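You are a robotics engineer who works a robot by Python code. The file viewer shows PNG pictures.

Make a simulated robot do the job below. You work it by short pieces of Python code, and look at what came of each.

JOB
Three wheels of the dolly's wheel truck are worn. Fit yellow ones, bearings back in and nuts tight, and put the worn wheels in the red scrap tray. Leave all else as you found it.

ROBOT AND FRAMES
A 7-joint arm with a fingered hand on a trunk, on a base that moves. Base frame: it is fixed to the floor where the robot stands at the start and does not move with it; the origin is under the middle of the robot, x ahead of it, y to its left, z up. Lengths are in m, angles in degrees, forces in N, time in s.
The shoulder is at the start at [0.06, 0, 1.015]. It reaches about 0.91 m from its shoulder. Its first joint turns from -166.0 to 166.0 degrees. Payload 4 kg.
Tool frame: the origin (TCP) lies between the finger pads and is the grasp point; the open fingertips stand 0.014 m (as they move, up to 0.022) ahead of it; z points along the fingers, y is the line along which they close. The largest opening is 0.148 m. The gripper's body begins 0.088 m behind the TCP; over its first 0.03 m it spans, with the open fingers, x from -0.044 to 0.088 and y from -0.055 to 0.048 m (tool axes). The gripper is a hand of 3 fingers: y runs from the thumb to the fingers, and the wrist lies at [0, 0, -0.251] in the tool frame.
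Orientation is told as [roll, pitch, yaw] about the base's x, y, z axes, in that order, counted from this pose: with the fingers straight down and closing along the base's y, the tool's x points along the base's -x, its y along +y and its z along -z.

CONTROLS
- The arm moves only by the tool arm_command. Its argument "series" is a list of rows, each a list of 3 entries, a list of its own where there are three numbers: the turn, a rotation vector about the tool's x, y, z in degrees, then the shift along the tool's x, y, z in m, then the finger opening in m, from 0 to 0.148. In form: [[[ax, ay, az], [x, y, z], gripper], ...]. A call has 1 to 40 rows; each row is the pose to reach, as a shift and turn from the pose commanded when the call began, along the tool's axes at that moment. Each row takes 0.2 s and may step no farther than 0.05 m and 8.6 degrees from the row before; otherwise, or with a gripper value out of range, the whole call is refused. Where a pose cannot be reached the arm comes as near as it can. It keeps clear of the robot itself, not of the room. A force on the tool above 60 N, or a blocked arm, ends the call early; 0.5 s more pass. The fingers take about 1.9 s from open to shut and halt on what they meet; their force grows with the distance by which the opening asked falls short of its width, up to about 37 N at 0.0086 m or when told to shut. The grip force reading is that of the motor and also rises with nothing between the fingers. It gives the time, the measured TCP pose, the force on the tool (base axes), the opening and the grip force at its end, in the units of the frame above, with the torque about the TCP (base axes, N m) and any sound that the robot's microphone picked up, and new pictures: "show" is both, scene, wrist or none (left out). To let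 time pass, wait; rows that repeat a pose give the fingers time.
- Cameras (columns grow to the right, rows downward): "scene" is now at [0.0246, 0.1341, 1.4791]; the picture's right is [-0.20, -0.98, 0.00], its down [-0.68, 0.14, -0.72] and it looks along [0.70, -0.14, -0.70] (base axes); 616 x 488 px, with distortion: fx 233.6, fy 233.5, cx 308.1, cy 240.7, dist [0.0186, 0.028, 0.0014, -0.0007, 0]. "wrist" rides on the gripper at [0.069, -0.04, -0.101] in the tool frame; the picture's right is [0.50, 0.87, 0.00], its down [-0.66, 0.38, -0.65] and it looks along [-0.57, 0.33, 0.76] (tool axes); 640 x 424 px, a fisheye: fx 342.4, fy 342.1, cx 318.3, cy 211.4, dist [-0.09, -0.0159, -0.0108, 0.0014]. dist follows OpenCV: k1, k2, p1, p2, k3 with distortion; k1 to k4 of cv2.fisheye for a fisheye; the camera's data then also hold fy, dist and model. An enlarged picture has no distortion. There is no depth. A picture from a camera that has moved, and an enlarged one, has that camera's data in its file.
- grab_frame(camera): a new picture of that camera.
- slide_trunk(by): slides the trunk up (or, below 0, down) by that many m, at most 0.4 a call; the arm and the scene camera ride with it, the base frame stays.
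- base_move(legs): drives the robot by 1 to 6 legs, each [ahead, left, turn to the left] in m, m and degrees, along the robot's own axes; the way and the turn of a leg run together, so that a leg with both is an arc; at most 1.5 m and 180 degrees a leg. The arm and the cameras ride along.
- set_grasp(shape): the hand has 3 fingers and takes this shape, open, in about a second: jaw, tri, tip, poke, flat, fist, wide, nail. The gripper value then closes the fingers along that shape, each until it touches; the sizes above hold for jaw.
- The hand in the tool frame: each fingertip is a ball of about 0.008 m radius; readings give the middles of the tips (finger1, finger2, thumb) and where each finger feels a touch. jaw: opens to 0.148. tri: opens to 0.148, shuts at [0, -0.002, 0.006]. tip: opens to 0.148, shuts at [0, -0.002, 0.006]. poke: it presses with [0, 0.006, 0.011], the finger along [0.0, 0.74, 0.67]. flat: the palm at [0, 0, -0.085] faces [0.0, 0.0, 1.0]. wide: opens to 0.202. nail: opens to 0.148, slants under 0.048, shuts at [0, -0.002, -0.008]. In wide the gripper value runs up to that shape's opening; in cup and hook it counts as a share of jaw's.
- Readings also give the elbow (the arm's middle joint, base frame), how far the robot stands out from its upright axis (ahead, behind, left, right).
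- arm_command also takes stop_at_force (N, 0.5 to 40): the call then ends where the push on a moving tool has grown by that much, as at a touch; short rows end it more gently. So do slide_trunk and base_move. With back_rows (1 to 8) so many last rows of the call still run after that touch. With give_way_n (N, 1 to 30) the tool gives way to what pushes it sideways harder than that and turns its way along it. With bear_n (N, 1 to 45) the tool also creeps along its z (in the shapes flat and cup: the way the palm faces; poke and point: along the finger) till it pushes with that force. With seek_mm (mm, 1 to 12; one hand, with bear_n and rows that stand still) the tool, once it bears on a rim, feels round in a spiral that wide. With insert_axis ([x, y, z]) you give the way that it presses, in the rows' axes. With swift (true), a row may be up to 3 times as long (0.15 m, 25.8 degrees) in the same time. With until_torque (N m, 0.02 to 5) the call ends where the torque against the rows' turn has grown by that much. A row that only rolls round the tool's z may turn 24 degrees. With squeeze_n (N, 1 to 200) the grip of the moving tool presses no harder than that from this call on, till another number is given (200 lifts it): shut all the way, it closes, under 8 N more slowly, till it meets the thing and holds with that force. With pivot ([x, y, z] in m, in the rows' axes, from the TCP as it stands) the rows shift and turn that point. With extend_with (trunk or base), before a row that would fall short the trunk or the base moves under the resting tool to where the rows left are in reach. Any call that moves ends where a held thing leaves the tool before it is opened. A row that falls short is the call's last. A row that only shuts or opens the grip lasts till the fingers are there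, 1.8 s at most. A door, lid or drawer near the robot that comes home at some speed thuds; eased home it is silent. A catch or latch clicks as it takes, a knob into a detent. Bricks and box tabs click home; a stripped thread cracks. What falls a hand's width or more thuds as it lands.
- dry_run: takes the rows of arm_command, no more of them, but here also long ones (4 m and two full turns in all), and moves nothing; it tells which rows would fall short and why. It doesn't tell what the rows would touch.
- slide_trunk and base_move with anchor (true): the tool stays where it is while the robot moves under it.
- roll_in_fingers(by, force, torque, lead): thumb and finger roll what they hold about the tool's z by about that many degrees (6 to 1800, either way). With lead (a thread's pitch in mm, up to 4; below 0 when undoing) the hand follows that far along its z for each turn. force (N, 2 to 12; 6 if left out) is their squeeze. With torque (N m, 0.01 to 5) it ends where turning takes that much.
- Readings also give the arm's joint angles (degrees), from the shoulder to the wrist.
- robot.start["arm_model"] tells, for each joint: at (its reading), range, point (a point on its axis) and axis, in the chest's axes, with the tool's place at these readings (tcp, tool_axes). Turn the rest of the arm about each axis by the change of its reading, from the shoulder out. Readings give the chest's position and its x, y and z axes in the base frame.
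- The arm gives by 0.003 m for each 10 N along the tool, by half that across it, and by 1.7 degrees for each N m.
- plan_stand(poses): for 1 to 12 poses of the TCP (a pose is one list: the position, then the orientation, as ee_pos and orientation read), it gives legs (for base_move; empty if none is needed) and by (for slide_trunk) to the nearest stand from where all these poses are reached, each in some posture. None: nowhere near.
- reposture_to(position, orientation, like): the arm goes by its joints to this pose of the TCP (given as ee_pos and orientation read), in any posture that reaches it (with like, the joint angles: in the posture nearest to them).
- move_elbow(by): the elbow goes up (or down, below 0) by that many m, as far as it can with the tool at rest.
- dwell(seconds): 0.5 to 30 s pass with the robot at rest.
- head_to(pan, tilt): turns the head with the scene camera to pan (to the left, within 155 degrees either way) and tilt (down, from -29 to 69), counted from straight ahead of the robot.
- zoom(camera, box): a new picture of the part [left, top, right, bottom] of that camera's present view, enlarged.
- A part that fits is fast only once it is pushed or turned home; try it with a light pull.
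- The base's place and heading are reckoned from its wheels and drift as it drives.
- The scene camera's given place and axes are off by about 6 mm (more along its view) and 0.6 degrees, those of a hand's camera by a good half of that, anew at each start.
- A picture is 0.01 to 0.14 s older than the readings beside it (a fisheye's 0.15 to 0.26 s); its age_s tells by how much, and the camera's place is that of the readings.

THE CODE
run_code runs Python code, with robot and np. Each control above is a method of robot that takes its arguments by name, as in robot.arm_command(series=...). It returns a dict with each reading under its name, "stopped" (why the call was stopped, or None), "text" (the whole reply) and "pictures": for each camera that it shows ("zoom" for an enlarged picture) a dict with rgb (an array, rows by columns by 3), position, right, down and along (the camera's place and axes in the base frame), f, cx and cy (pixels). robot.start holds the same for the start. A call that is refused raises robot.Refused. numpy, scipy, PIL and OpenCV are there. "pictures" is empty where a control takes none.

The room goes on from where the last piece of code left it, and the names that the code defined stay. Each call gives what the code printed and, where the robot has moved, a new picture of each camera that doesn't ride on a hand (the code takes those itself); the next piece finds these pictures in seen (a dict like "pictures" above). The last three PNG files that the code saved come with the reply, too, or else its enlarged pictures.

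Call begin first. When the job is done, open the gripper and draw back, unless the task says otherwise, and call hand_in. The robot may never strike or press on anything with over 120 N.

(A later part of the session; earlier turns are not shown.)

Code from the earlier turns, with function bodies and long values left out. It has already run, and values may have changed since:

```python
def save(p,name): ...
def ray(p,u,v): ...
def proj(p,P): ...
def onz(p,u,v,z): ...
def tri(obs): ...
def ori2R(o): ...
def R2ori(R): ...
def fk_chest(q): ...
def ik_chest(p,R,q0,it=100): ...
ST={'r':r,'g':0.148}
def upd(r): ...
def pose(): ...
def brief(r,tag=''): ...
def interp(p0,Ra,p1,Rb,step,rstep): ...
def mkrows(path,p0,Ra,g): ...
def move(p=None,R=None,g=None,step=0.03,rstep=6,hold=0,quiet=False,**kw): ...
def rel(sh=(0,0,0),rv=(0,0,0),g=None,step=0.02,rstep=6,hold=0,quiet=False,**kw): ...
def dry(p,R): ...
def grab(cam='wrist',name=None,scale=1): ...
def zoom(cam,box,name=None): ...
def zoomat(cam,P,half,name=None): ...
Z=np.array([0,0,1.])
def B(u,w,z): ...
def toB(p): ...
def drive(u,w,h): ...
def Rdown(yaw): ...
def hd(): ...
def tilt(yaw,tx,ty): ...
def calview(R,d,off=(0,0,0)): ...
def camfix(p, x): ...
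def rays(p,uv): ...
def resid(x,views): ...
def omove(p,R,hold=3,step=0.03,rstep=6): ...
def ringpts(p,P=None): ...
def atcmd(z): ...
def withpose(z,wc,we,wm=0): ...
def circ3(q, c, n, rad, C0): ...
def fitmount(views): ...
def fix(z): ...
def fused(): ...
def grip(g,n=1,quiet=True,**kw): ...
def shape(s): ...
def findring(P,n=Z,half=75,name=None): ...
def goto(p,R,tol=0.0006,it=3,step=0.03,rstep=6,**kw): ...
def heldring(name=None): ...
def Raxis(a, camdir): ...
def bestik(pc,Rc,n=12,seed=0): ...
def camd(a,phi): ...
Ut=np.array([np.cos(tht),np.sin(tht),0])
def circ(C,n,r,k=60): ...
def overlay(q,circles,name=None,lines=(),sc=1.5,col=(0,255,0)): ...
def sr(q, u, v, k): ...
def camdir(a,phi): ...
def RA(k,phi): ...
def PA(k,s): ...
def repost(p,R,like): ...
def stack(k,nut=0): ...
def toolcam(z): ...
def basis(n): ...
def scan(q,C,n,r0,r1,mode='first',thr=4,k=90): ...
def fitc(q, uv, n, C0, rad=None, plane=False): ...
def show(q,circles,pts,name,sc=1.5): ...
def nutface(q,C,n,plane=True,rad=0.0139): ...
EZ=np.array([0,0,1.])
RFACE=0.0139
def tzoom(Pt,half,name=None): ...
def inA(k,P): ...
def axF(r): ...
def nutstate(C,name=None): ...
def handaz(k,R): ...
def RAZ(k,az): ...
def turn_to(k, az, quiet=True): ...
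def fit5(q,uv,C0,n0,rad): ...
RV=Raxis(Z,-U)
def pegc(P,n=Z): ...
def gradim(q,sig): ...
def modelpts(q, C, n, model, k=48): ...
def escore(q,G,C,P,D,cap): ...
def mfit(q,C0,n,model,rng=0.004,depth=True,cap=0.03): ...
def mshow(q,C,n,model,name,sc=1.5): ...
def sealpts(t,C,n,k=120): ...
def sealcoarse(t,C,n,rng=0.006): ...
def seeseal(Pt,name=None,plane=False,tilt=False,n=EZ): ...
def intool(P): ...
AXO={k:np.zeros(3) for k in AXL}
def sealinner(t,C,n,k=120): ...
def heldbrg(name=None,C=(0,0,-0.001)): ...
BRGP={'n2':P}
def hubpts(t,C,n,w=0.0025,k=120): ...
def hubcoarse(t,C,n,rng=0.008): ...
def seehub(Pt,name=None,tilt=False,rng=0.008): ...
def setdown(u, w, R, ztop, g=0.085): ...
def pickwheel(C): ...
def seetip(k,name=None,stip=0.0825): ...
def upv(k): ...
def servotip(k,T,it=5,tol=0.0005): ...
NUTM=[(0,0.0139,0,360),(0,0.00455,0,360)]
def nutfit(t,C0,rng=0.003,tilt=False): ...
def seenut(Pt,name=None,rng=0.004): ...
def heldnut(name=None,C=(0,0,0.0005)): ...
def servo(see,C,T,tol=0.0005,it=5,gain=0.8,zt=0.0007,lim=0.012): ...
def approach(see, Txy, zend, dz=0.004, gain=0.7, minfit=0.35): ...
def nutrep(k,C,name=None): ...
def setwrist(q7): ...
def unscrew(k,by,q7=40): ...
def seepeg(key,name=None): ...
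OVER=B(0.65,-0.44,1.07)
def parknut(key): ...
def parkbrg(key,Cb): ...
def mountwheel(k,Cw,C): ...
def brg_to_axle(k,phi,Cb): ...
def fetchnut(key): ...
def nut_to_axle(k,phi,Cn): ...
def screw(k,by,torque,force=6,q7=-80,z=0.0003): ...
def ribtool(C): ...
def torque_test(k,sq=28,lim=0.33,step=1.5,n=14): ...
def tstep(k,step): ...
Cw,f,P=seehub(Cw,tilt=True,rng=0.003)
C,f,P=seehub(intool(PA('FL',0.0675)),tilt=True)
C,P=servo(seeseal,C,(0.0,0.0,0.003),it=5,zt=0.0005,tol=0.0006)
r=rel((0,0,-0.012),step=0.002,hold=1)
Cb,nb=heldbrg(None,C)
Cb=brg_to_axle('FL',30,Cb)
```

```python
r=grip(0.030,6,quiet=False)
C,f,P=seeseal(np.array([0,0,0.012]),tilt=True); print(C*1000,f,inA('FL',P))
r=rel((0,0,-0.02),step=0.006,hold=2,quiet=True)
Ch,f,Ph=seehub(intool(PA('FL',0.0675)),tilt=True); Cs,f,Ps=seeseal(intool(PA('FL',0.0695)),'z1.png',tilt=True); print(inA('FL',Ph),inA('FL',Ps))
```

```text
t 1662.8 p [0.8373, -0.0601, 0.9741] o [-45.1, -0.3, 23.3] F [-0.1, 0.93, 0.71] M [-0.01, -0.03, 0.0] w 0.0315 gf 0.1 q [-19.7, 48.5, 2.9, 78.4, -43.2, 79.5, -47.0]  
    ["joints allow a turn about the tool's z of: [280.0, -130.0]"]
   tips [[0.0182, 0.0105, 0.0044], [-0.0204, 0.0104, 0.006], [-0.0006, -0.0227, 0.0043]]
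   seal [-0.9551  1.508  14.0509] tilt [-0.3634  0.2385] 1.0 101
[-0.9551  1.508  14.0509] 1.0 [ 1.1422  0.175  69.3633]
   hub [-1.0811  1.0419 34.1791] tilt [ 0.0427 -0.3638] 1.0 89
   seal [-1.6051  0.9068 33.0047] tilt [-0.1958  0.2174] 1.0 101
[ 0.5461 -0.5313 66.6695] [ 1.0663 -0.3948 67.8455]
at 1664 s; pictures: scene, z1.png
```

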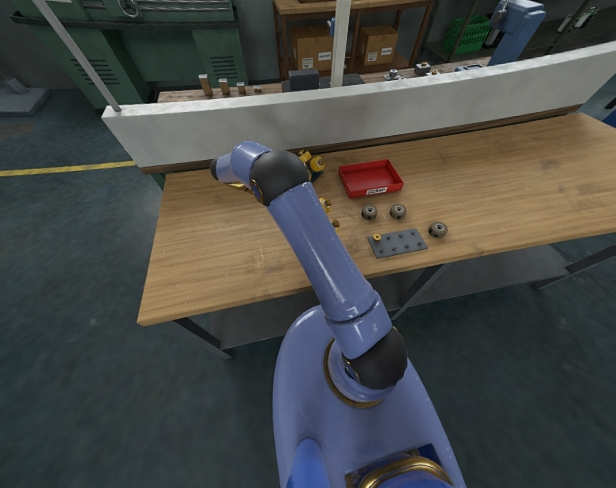

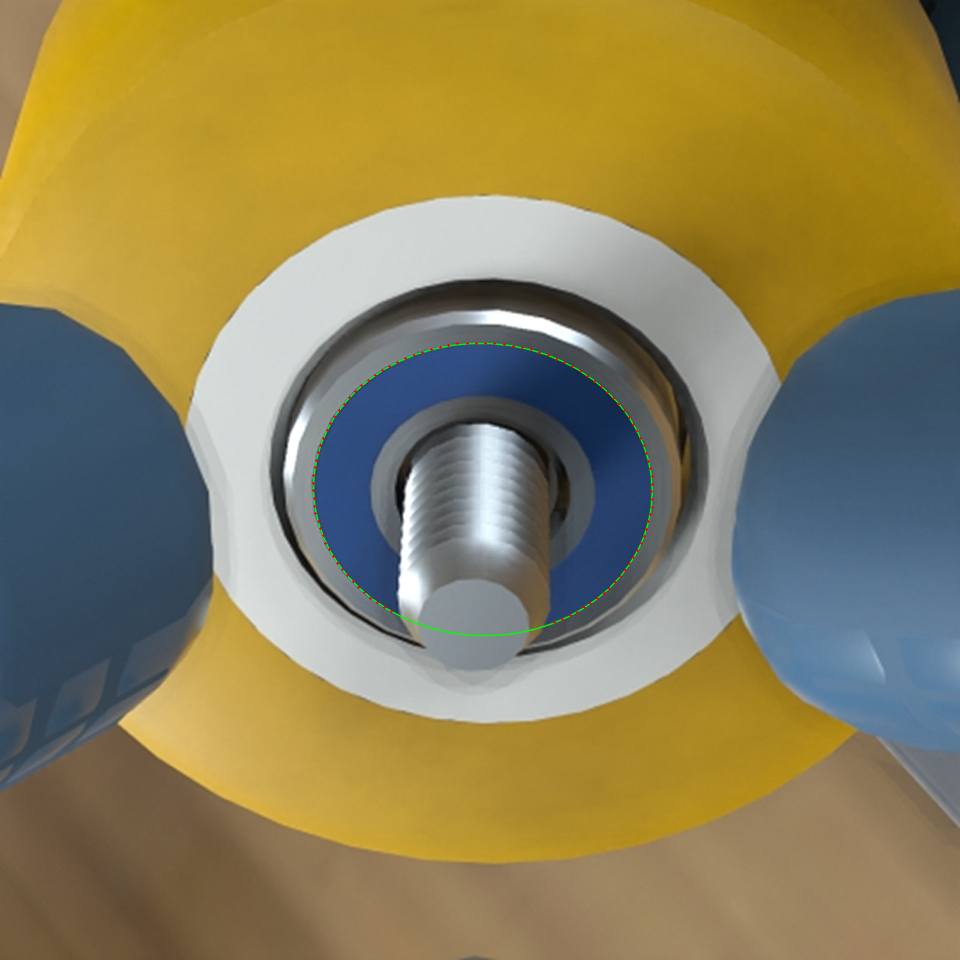

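```python
r=rel((0,0,-0.05),step=0.02,quiet=True)
Cn,nn=fetchnut('f0')
Cn=nut_to_axle('FL',65,Cn)
```

```text
see [ 0.6111  0.8699 22.9609] 0.93
   see [-0.2094 -1.3743 13.048 ] 0.95
   see [-0.1622 -1.3604 12.9262] 0.95
   see [-0.4139  0.7726  0.4058] 0.95
   see [ 0.8667  0.6108 -0.1755] 0.93
   see [-0.8046  0.1379  0.6544] 0.94
   see [ 0.2212 -0.2069  0.3277] 0.93
 t 1679.4 p [0.8337, -0.3607, 0.8769] o [-0.4, 0.1, -7.8] F [-0.35, 0.24, 0.38] M [0.0, 0.03, 0.03] w 0.0263 gf 6.8 q [30.9, 36.4, -1.8, 107.7, 1.2, 36.0, -89.8]  
    ['touch: [[0.0122, 0.0074, 0.0061], [-0.0129, 0.0075, 0.0048], [-0.0015, -0.0148, 0.0054]]', "joints allow a turn about the tool's z of: [310.0, -130.0]"]
   tips [[0.0177, 0.0109, 0.0055], [-0.0175, 0.0103, 0.0058], [-0.0001, -0.02, 0.0048]]
held nut [-0.4647 -0.6876  0.2058] tilt [0.41   0.5518] 0.88 coarse [-0.5044 -0.6707  0.2223]
 t 1690.7 p [0.8222, -0.0223, 1.0141] o [-39.5, 23.9, 49.5] F [0.0, -0.01, -0.39] M [0.01, -0.01, -0.03] w 0.0267 gf 4.6 q [-19.1, 48.7, 10.7, 70.8, -45.6, 90.0, -82.1]  
    ['touch: [[0.0123, 0.0065, 0.0068], [-0.013, 0.0067, 0.0064], [-0.0013, -0.0155, 0.0048]]', "joints allow a turn about the tool's z of: [310.0, -90.0]"]
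held nut [-0.1732 -0.2057  0.5179] tilt [-1.3238  0.267 ] 0.86 coarse [ 1.3859 -1.0515 -1.7712]
   appr [-0.4013  0.4774 58.0402] err [0.0954 0.6178] 0.74
   appr [ 0.0881 -0.1088 55.1499] err [0.5847 0.0316] 0.73
   appr [-0.5346 -0.0988 50.4755] err [-0.038   0.0416] 0.73
   appr [-1.3481 -0.1248 46.5608] err [-0.8514  0.0156] 0.72
   appr [-0.585   0.4923 43.3251] err [-0.0883  0.6328] 0.72
   appr [ 1.1559  0.0527 37.1077] err [1.6525 0.1931] 0.7
 t 1700.6 p [0.8363, -0.0566, 0.9758] o [-39.7, 23.9, 49.3] F [0.2, 1.1, 2.3] M [0.01, -0.01, 0.01] w 0.0269 gf 6.6 q [-16.2, 49.1, 9.4, 77.3, -47.0, 82.9, -79.9] STOP stopped in row 16: the force on the tool changed by as much as was asked; the commanded pose now lies on the row's line, as far along as the tool got
    ['touch: [[0.0112, 0.0071, 0.0056], [-0.0135, 0.0056, 0.0055], [-0.0008, -0.0147, 0.0049]]', "joints allow a turn about the tool's z of: [320.0, -100.0]", "stopped in row 16: the force on the tool changed by as much as was asked; the commanded pose now lies on the row's line, as far along as the tool got"]
[ 0.0501 -1.1575 -2.2798] [ 0.1472 -0.2201 88.0722]
held nut [-0.3264 -0.3545 -0.1754] tilt [-0.3252  0.1269] 0.89 coarse [-0.0833 -0.4977 -0.5869]
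nut [ 0.6178 -0.1155 88.2471]
at 1701 s; pictures: scene, z2.png
```

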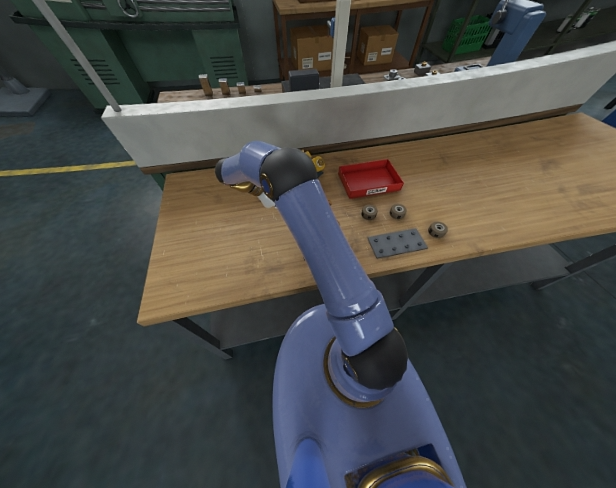

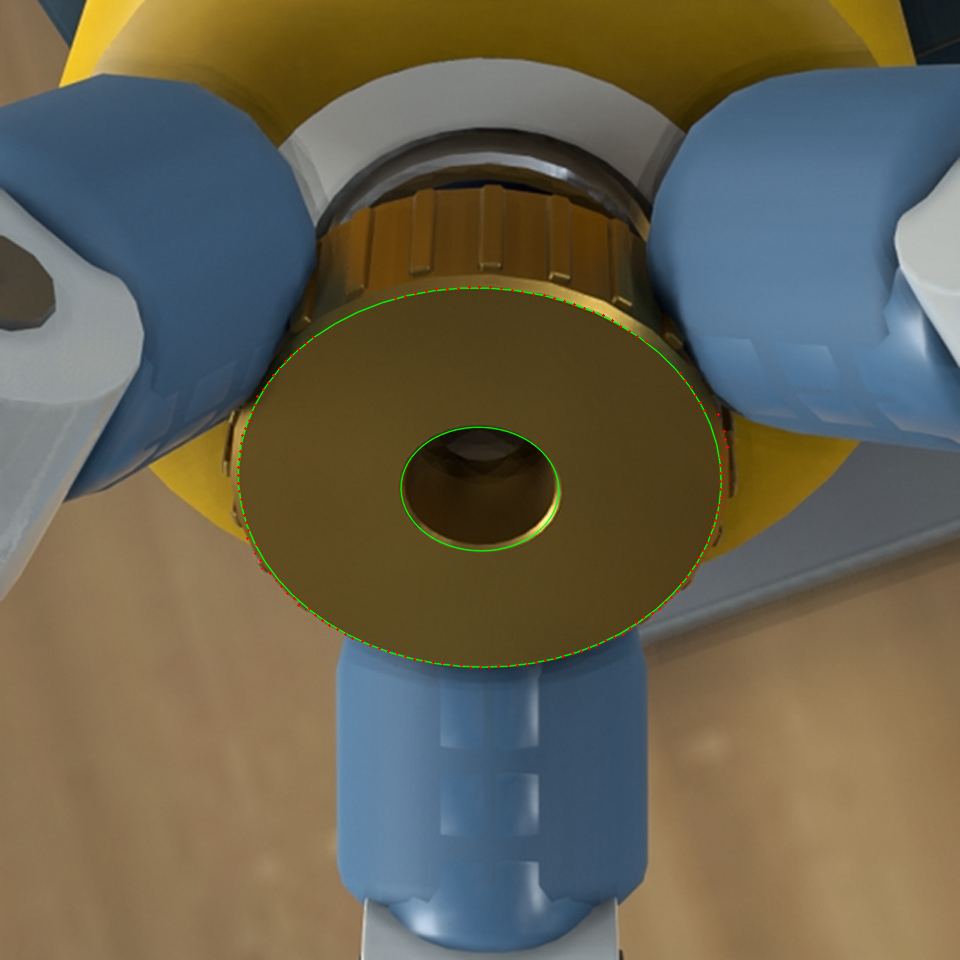

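```python
r=rel((0,-0.0003,0.0003),hold=2); print(axF(r)[0])
r=upd(robot.roll_in_fingers(by=720,force=6,lead=1.25)); brief(r); ST['g']=0.036
C,f,P=seenut(np.array([0,0,-0.001])); print(C*1000,f,inA('FL',P))
C=screw('FL',1080,0.12)
```

```text
t 1701.2 p [0.8356, -0.0576, 0.9762] o [-39.6, 23.9, 49.4] F [-0.27, 1.83, -0.63] M [0.01, 0.0, -0.01] w 0.0269 gf 4.9 q [-16.1, 49.0, 9.4, 77.4, -47.0, 82.9, -80.0]  
    ['touch: [[0.0122, 0.0075, 0.0056], [-0.0126, 0.0068, 0.0053], [-0.0015, -0.0147, 0.0047]]', "joints allow a turn about the tool's z of: [320.0, -100.0]"]
[-1.3649  1.1293 -0.8249]
 t 1752.4 p [0.8377, -0.0591, 0.9752] o [39.4, -23.6, -130.5] F [0.1, 0.04, -0.27] M [-0.01, 0.02, 0.0] w 0.0355 gf 0.0 q [-47.6, 57.3, -45.2, 77.7, -6.4, 69.7, 74.8]  
    ['fingers rolled: 720.0', 'strokes: 7']
[ 0.1554 -0.7089  0.0716] 0.8068965517241379 [ 0.783   0.3913 85.735 ]
   see [-1.3618  0.4207  3.0629] 0.0
Traceback (most recent call last):
  File "code120", line 5, in <module>
    C=screw('FL',1080,0.12)
  File "code102", line 7, in screw
    C,P=servo(seenut,np.array([0,0,0.001]),(0,0.0,z),it=4); print(inA(k,P))
        ~~~~~^^^^^^^^^^^^^^^^^^^^^^^^^^^^^^^^^^^^^^^^^^^^^
  File "code82", line 24, in servo
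    assert f>0.35,'poor fit'
           ^^^^^^
AssertionError: poor fit
at 1759 s; pictures: scene, 2049_zoom.png, 2056_zoom.png
```

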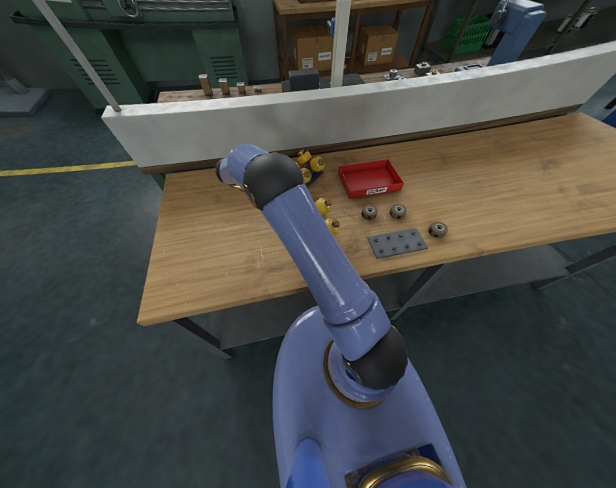

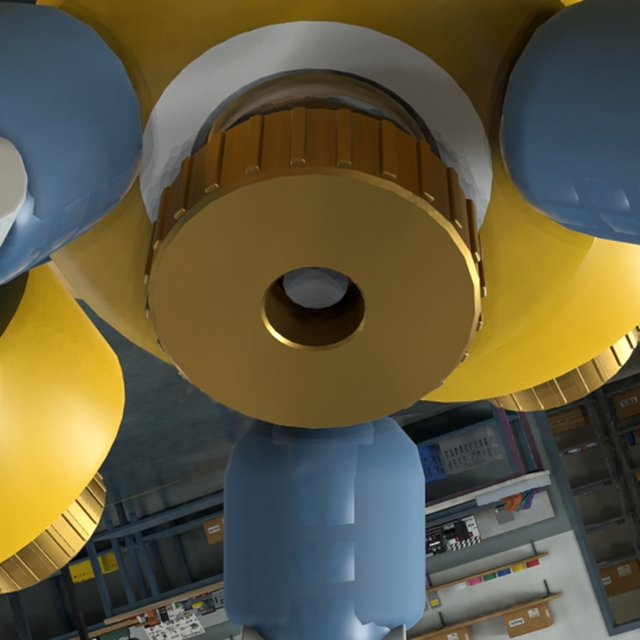

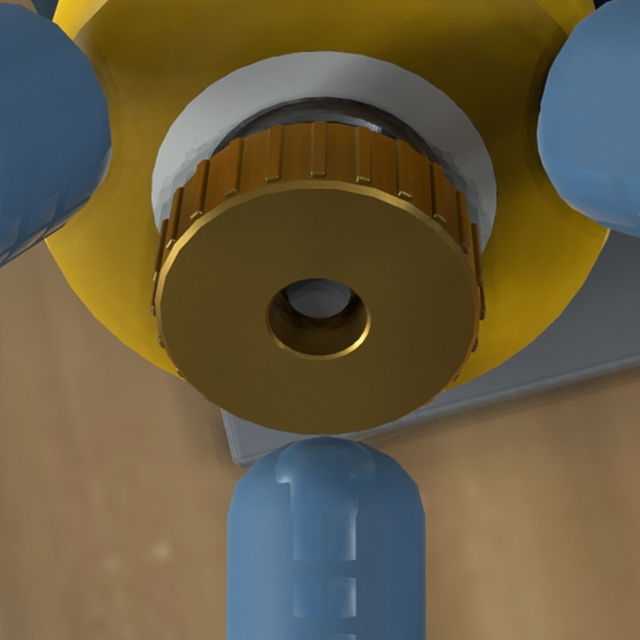

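```python
def nutfit(t,C0,rng=0.003,tilt=False):
    C,s=mfit(t,np.array(C0,float),EZ,NUTM,rng=rng,depth=True,cap=0.06); n=EZ; C1=C.copy()
    for it in range(3):
        uv=scan(t,C,n,0.0130,0.0146,'first',5.0,k=150)
        if tilt: C,n,f=fit5(t,uv,C,n,RFACE)
        else: C,r_,f=fitc(t,uv,n,C,RFACE,False)
    if np.linalg.norm(C-C1)>0.006: f=0.0
    return C,n,f,uv,C1
C,f,P=seenut(np.array([0,0,0.002]),'z2.png'); print(C*1000,f,inA('FL',P))
C,P=servo(seenut,C,(0,0.0,0.0003),it=4); print(inA('FL',P))
grip(0.036,2)
r=upd(robot.roll_in_fingers(by=1080,force=6,lead=1.25,torque=0.12)); brief(r); ST['g']=0.036
C=nutrep('FL',np.zeros(3),'z1.png')
```

```text
[-1.4909  0.4358  3.2772] 0.9103448275862069 [ 0.683  -0.3933 84.5064]
   see [-1.4272  0.4344  3.1858] 0.92
   see [0.3113 0.6934 1.446 ] 0.93
   see [-0.9855  0.2621  0.2085] 0.92
   see [ 0.7118 -0.4641 -0.455 ] 0.92
   see [ 0.5713 -0.299  -0.8115] 0.93
[ 1.0663  0.754  85.3895]
 t 1811.0 p [0.8395, -0.0599, 0.9739] o [3.5, -44.1, -72.5] F [0.09, 0.18, -0.41] M [0.01, 0.02, -0.01] w 0.0329 gf 0.1 q [-37.9, 51.8, -27.8, 77.3, -20.5, 72.2, 32.7] STOP the twist at the wrist rose to the torque asked for
    ['fingers rolled: 727.0', 'strokes: 6', 'stopped: the twist at the wrist rose to the torque asked for']
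nut tool [ 1.2507 -0.8299 -0.1197] 0.65 axle [ 1.0248 -0.029  84.2183] hand az -85.8 rib 14.4 tip depth 1.48 0.98
at 1811 s; pictures: scene, z2.png, z1.png
```

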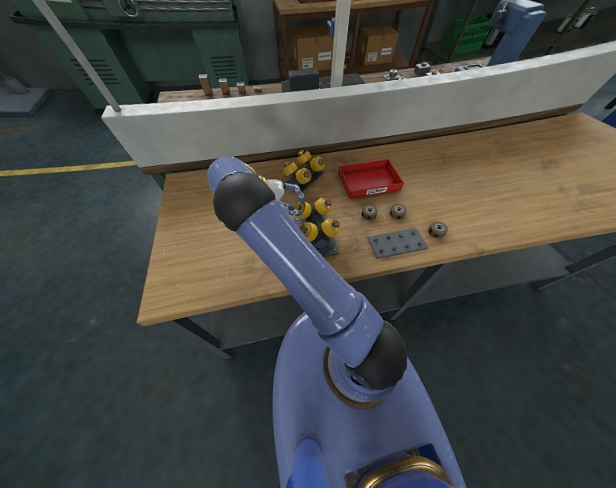

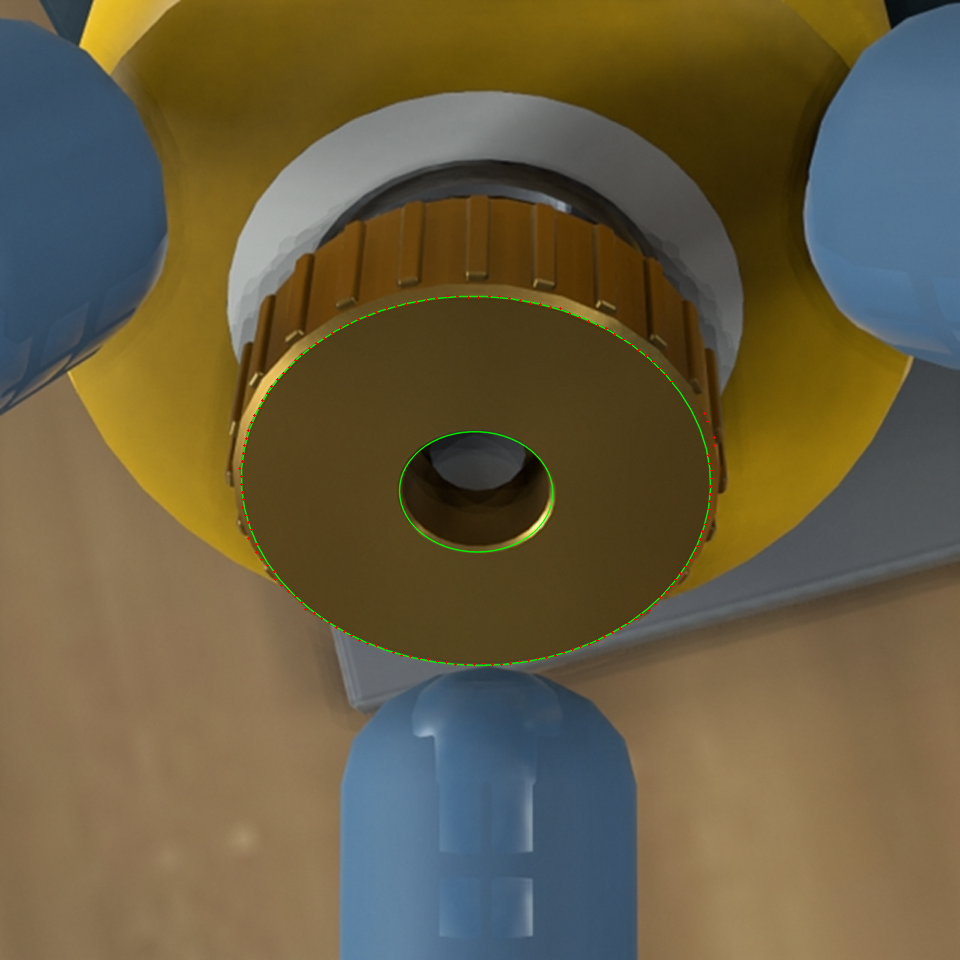

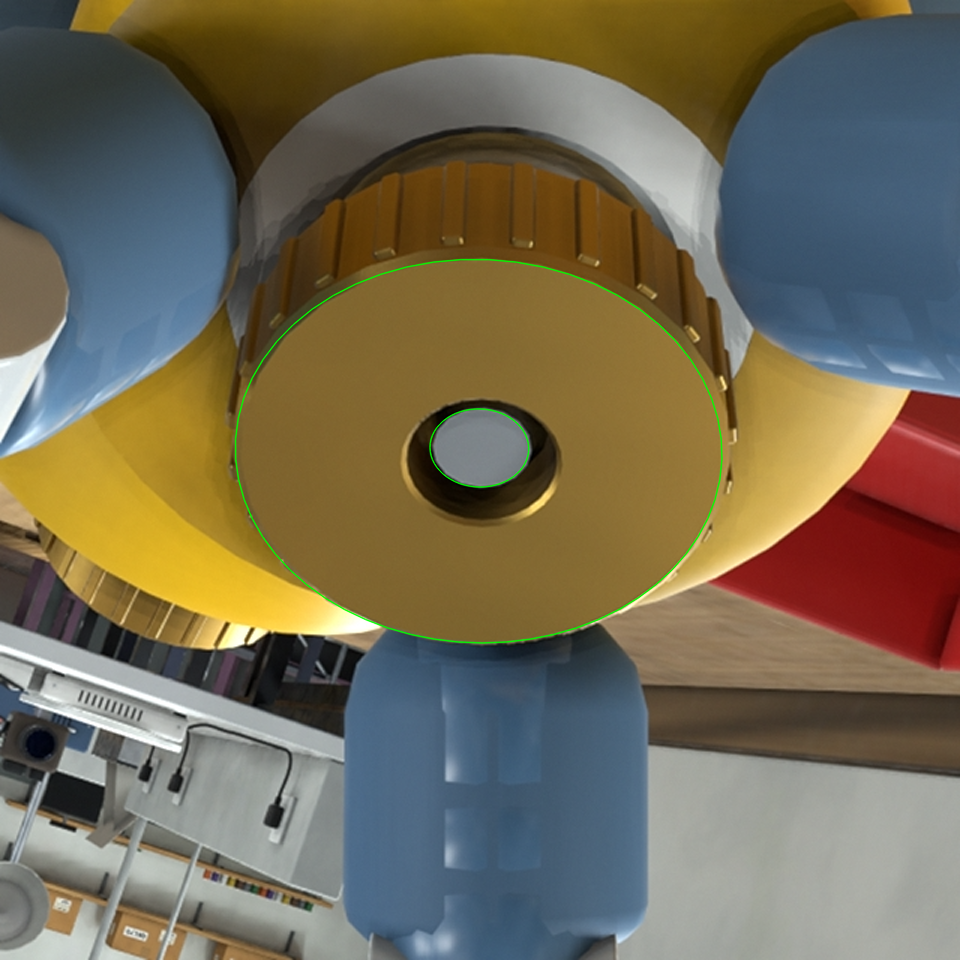

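```python
import inspect
k='FL'
grip(0.046,3); rel((0,0,-0.002),hold=2,quiet=True); r=setwrist(-20); brief(r)
C,f,P=seenut(intool(PA(k,0.0835)+AXO[k]),'a.png'); print(C*1000,f,inA(k,P))
C,P=servo(seenut,C,(0,0,-0.0004),it=5,zt=0.0005)
nutrep(k,C,'b.png')
```

```text
t 1815.1 p [0.8375, -0.0577, 0.9761] o [-40.2, -20.6, 0.0] F [-0.39, 0.31, 0.04] M [0.0, -0.02, -0.02] w 0.0448 gf 0.0 q [-29.9, 49.3, -14.0, 77.3, -30.9, 75.5, -24.1]  
[0.5325 1.2921 2.7528] 0.8716216216216216 [ 0.4434  0.2454 83.5552]
   see [0.5113 1.2781 2.8039] 0.87
   see [ 0.5811 -0.671  -0.6281] 0.86
   see [-0.4046 -0.437  -0.311 ] 0.83
   see [-0.0701 -0.1403  0.2672] 0.82
   see [ 0.0608  0.2682 -0.4597] 0.85
nut tool [ 0.0614  0.2762 -0.4632] 0.83 axle [ 1.1209  0.1773 84.0385] hand az -149.2 rib 14.0 tip depth 1.52 1.0
at 1818 s; pictures: scene, a.png, b.png
```

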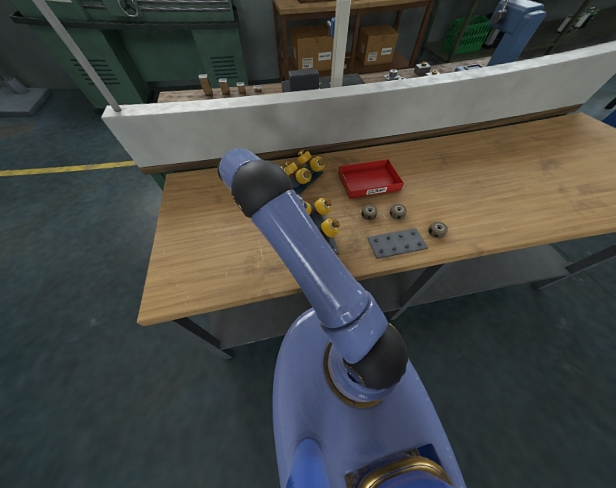

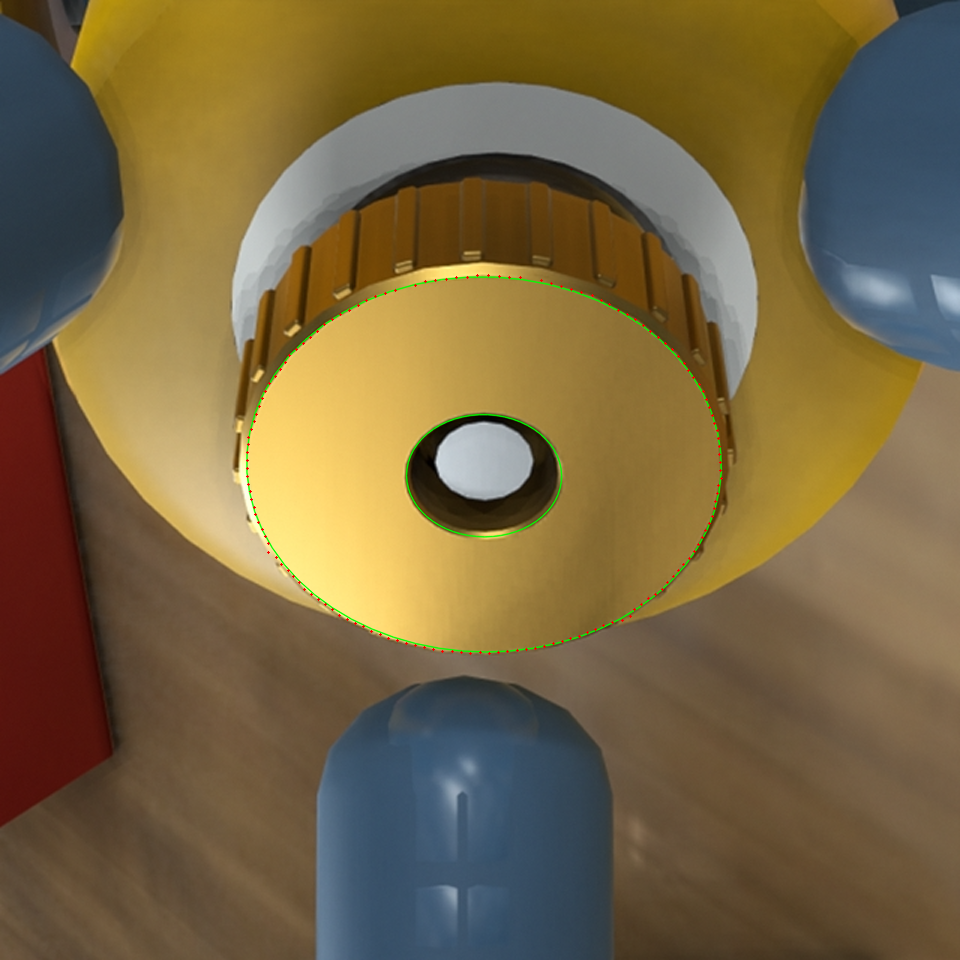

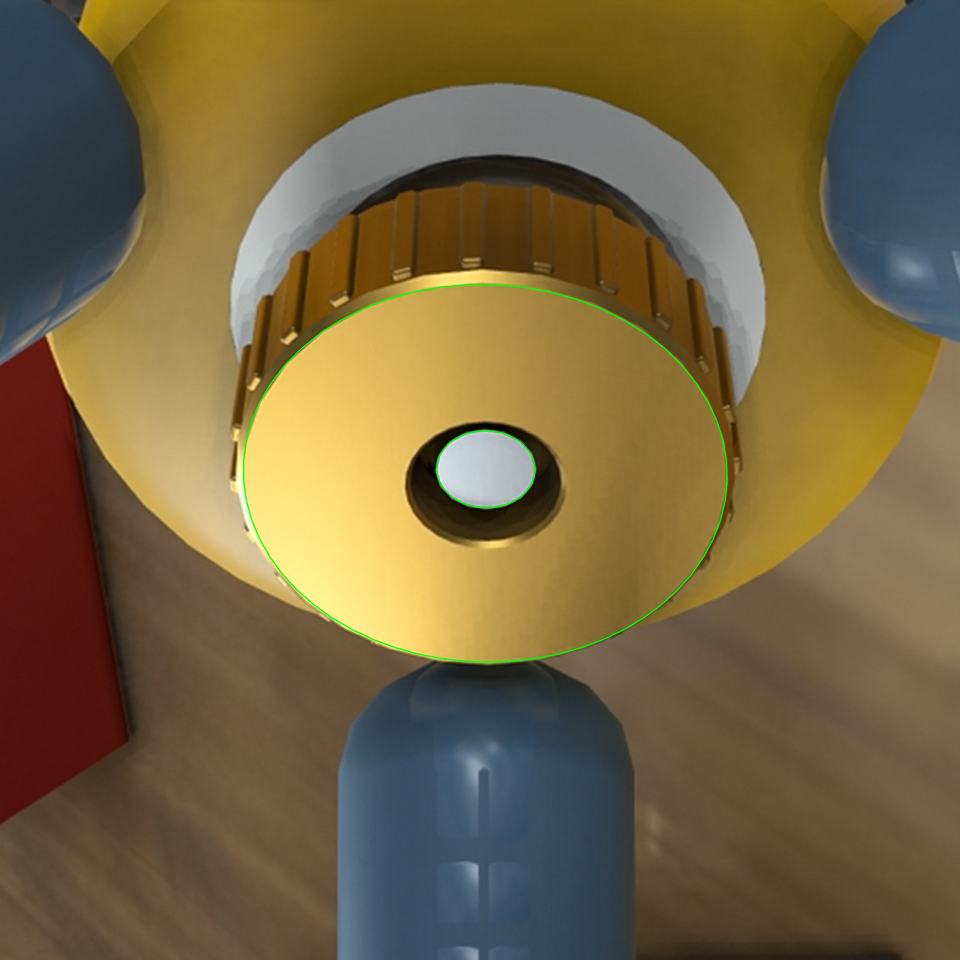

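```python
grip(0.0,8,squeeze_n=30); r=grip(0.0,8,quiet=False)
def tighten(k,n=16,lim=0.40,step=2):
    Ms=[]
    for i in range(n):
        M=tstep(k,step); Ms.append(M)
        if abs(M)>lim or ST['r']['width']<0.022: break
        if len(Ms)>4 and abs(M)<max(np.abs(Ms))-0.06: print('torque falls'); break
    return Ms
assert r['grasp_force']>24 and r['width']>0.022
Ms=tighten(k,12)
```

```text
t 1822.3 p [0.8382, -0.0615, 0.9739] o [-40.4, -20.6, 0.1] F [-2.06, -3.88, 1.0] M [-0.05, 0.08, 0.01] w 0.0267 gf 29.5 q [-29.8, 49.5, -14.1, 77.6, -31.0, 75.1, -24.0]  
    ['touch: [[0.0119, 0.0081, 0.0049], [-0.0133, 0.0079, 0.0026], [0.0001, -0.0133, 0.0047]]', "joints allow a turn about the tool's z of: [250.0, -160.0]"]
   tips [[0.017, 0.0081, 0.005], [-0.0167, 0.0095, 0.0029], [-0.0002, -0.0165, 0.0057]]
Mz -0.098 F [ 0.8 -4.6 -0.8] nut [-0.6  1.4 -1.7] hand -147.7 rib 13.9 w 0.0269 tipz [0.0048, 0.0029, 0.005] []
Mz -0.111 F [ 0.9 -4.6 -1.3] nut [-1.1  1.3 -1.8] hand -145.5 rib 13.6 w 0.0269 tipz [0.0048, 0.0033, 0.005] []
Mz -0.191 F [ 1.8 -2.9  0.5] nut [-1.3  1.2 -1.8] hand -143.7 rib 14.1 w 0.0268 tipz [0.0053, 0.003, 0.0052] []
Mz -0.165 F [ 3.7 -3.7  0.7] nut [-1.3  1.  -1.7] hand -142.0 rib 0.7 w 0.0268 tipz [0.0046, 0.0024, 0.005] []
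Mz -0.211 F [ 3.7 -4.   0.7] nut [-1.3  0.9 -1.6] hand -139.8 rib 1.7 w 0.0268 tipz [0.0052, 0.0024, 0.005] []
Mz -0.22 F [ 3.6 -3.6 -0.8] nut [-1.3  0.7 -1.6] hand -137.7 rib 2.7 w 0.0269 tipz [0.0049, 0.0024, 0.005] []
Mz -0.265 F [ 3.9 -3.  -0.6] nut [-1.5  0.5 -1.6] hand -135.9 rib 4.0 w 0.0273 tipz [0.0049, 0.0024, 0.005] []
Mz -0.054 F [ 4.3 -2.9 -0.4] nut [-6.5  0.2  6.9] hand -133.6 rib 1.1 w 0.0272 tipz [0.0049, 0.0024, 0.005] []
at 1839 s; pictures: scene, 2134_zoom.png, 2139_zoom.png, 2144_zoom.png
```

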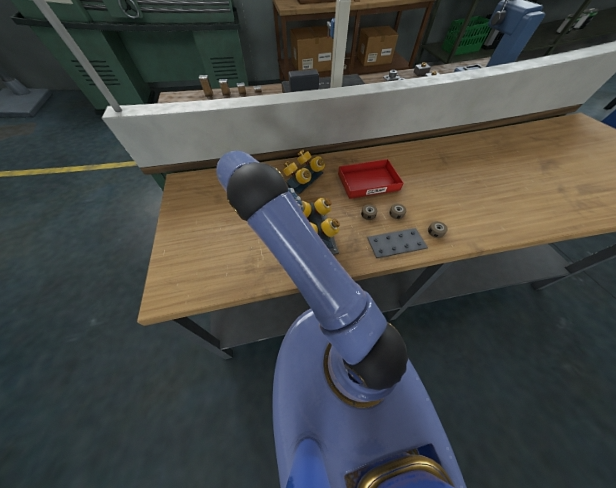

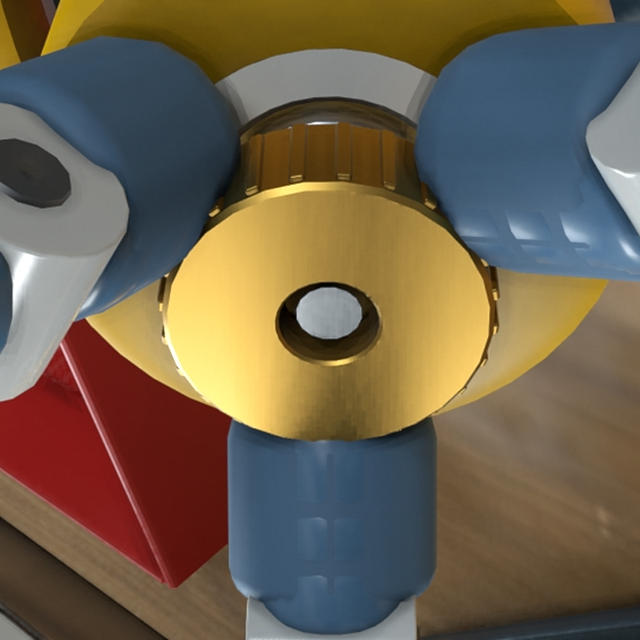

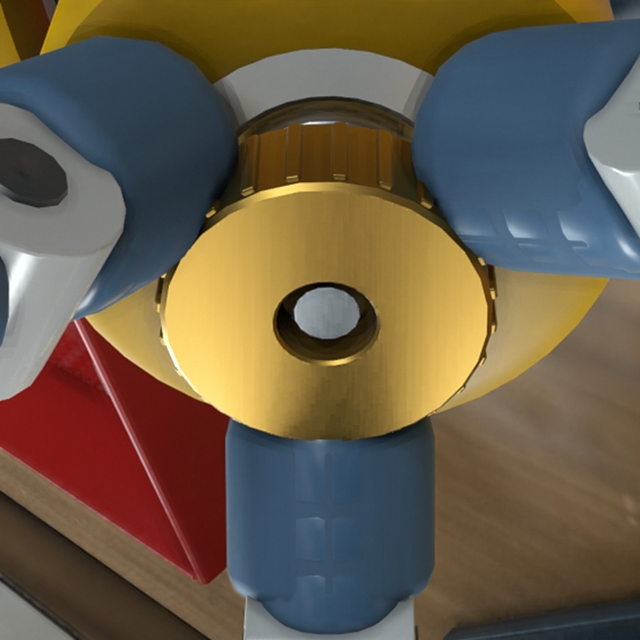

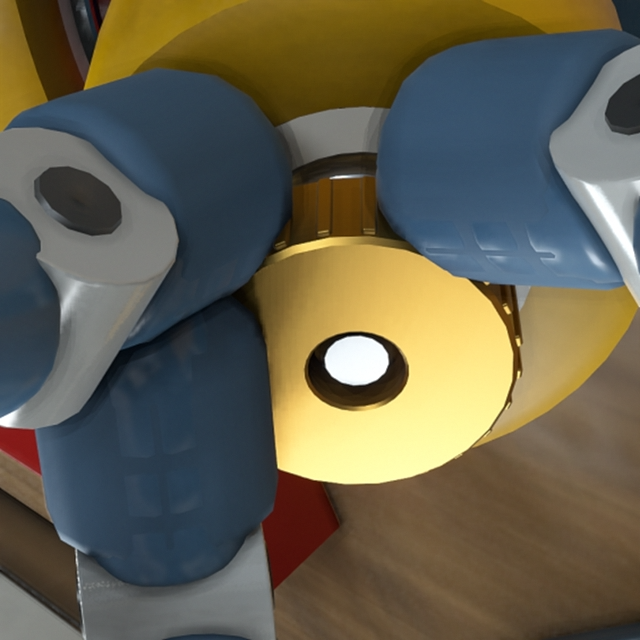

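```python
brief(ST['r']); print(ST['r']['fingertips'])
r=grip(0.046,5,quiet=False)
rel((0,0,-0.002),hold=2)
C,f,P=seenut(intool(PA(k,0.0835)+AXO[k]),'a.png'); print(C*1000,f,inA(k,P))
nutrep(k,C,'b.png')
```

```text
t 1838.9 p [0.8302, -0.0643, 0.9722] o [-34.5, -29.9, -14.0] F [-20.77, -8.07, 0.58] M [-0.05, -0.04, -0.05] w 0.0211 gf 30.7 q [-31.9, 49.7, -17.2, 78.5, -28.5, 74.3, -9.3]  
    ['touch: [[0.0084, 0.0045, 0.0039], -, [-0.0014, -0.0098, 0.002]]']
[[0.0134, 0.006, 0.0041], [-0.0105, -0.0124, -0.0069], [0.0, -0.0135, 0.0036]]
 t 1841.5 p [0.8345, -0.0621, 0.9728] o [-34.5, -30.2, -13.8] F [-4.35, -0.36, 2.81] M [0.02, -0.07, 0.06] w 0.0459 gf 0.0 q [-32.0, 49.6, -17.3, 78.5, -28.7, 74.1, -9.2]  
    ['touch: [-, [-0.027, 0.0197, 0.014], -]', "joints allow a turn about the tool's z of: [240.0, -180.0]"]
   tips [[0.027, 0.0156, 0.0062], [-0.0284, 0.0172, 0.0057], [0.0003, -0.0305, 0.0053]]
 t 1842.5 p [0.8373, -0.0597, 0.974] o [-34.1, -30.2, -14.1] F [-0.31, -0.02, 0.22] M [-0.04, 0.04, -0.05] w 0.0449 gf 0.2 q [-31.9, 49.8, -17.2, 77.4, -28.6, 74.6, -9.5]  
    ["joints allow a turn about the tool's z of: [230.0, -180.0]"]
[-0.1164  0.3572  1.7868] 0.8435374149659864 [ 0.7942  0.4955 83.1496]
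nut tool [-0.1834  0.3519  1.8921] 0.86 axle [ 0.8353  0.5466 83.0432] hand az -133.3 rib 6.0 tip depth 1.48 1.0
at 1842 s; pictures: scene, a.png, b.png
```

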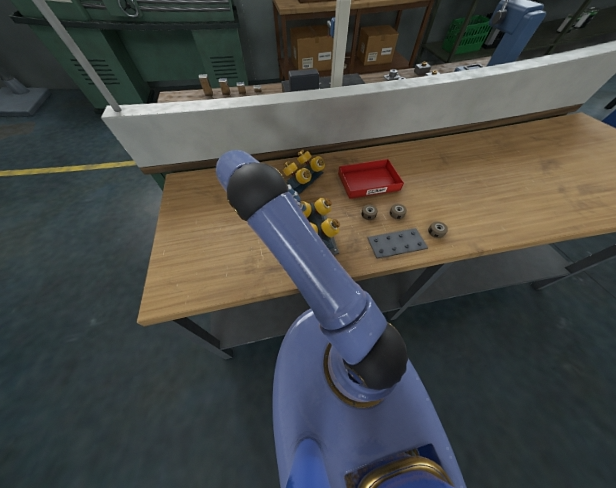

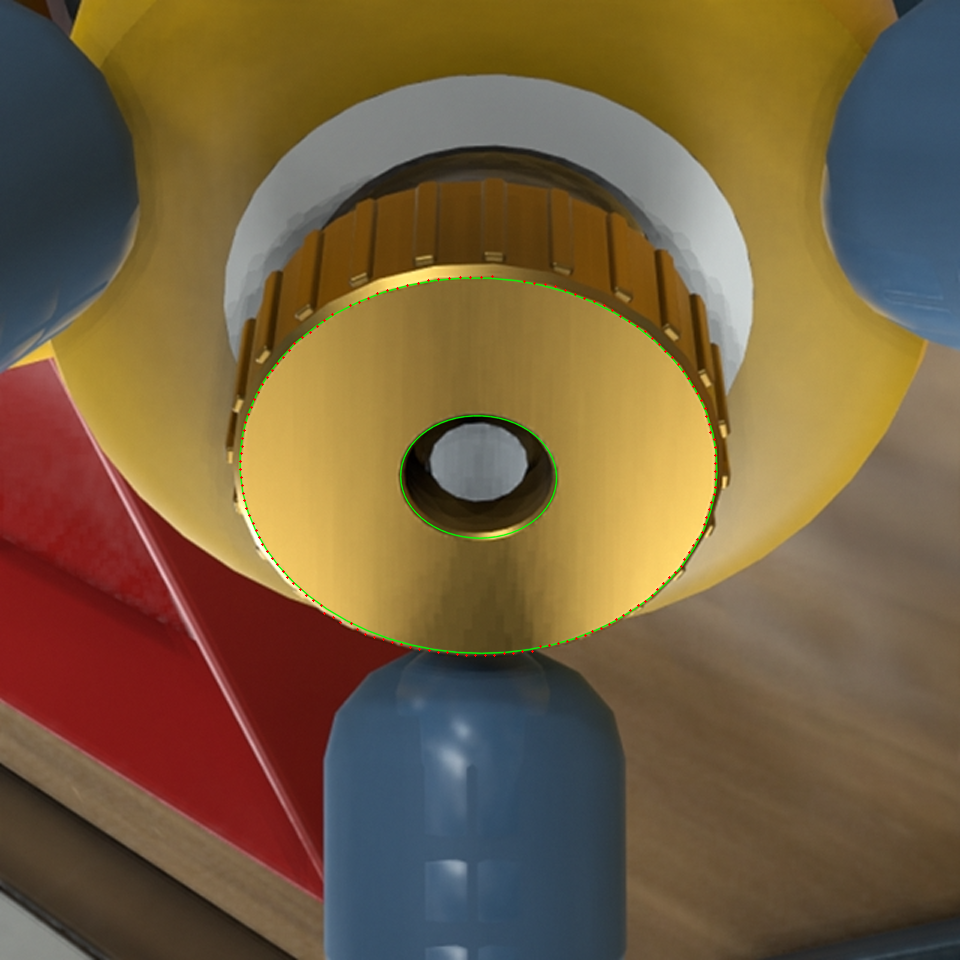

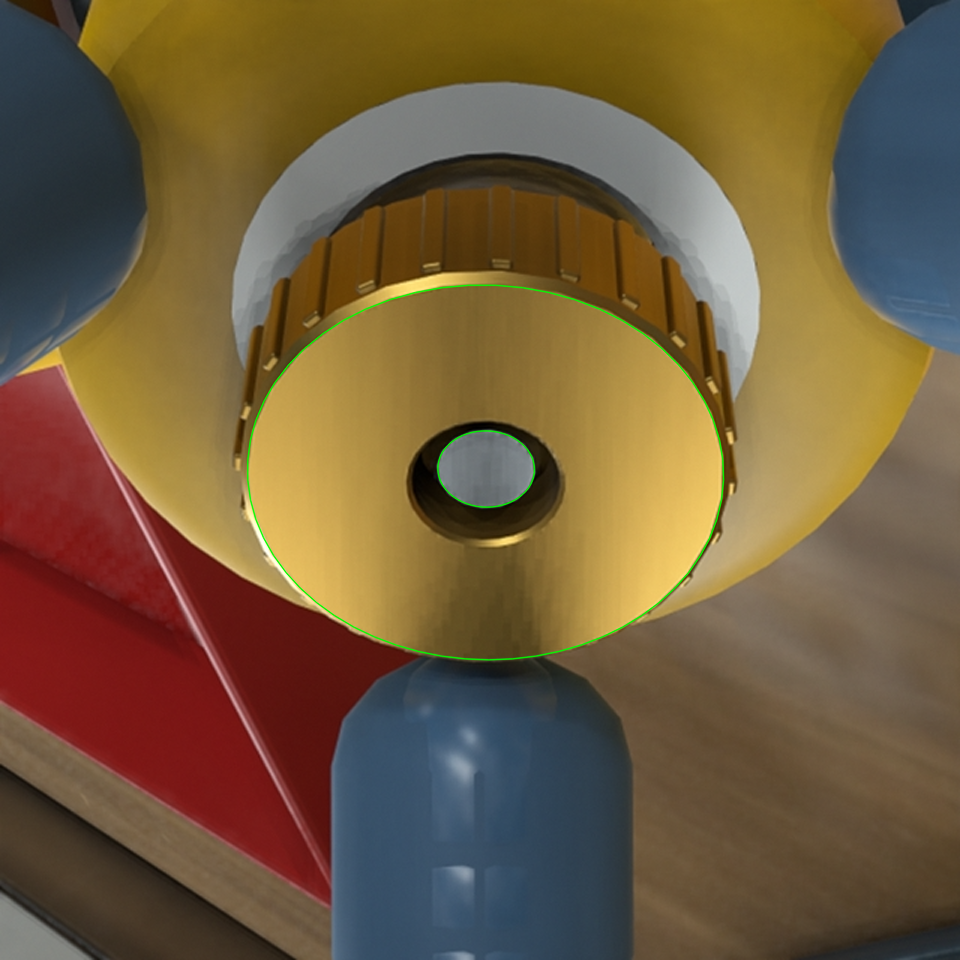

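```python
C,P=servo(seenut,C,(-0.0002,0.0016,-0.0004),it=5,zt=0.0005)
brief(ST['r'])
grip(0.0,8,squeeze_n=26); r=grip(0.0,6,quiet=False)
print(axF(r))
```

```text
   see [-0.184   0.3599  1.9021] 0.85
   see [-0.0462  0.5209  0.3476] 0.85
   see [-0.2463  1.9622 -0.3087] 0.88
 t 1843.9 p [0.8369, -0.0624, 0.973] o [-34.1, -30.2, -14.0] F [0.3, 0.31, -0.34] M [-0.01, -0.01, 0.02] w 0.0455 gf 0.0 q [-31.8, 49.5, -17.3, 78.2, -28.7, 74.0, -9.3]  
    ["joints allow a turn about the tool's z of: [230.0, -180.0]"]
 t 1847.9 p [0.8364, -0.0624, 0.9735] o [-34.1, -30.2, -14.1] F [-3.3, -0.84, 0.12] M [0.02, -0.03, -0.09] w 0.0274 gf 26.0 q [-31.8, 49.5, -17.3, 78.3, -28.7, 73.9, -9.2]  
    ['touch: [[0.013, 0.0065, 0.0046], [-0.014, 0.0093, 0.0025], [-0.001, -0.0108, 0.0038]]', "joints allow a turn about the tool's z of: [230.0, -180.0]"]
   tips [[0.0169, 0.0085, 0.0046], [-0.0185, 0.0108, 0.004], [-0.0007, -0.0158, 0.0043]]
(array([ 2.529 , -2.2434, -0.4263]), array([0.0222, 0.0311, 0.0891]))
at 1848 s; pictures: scene, 2155_zoom.png, 2158_zoom.png, 2161_zoom.png
```

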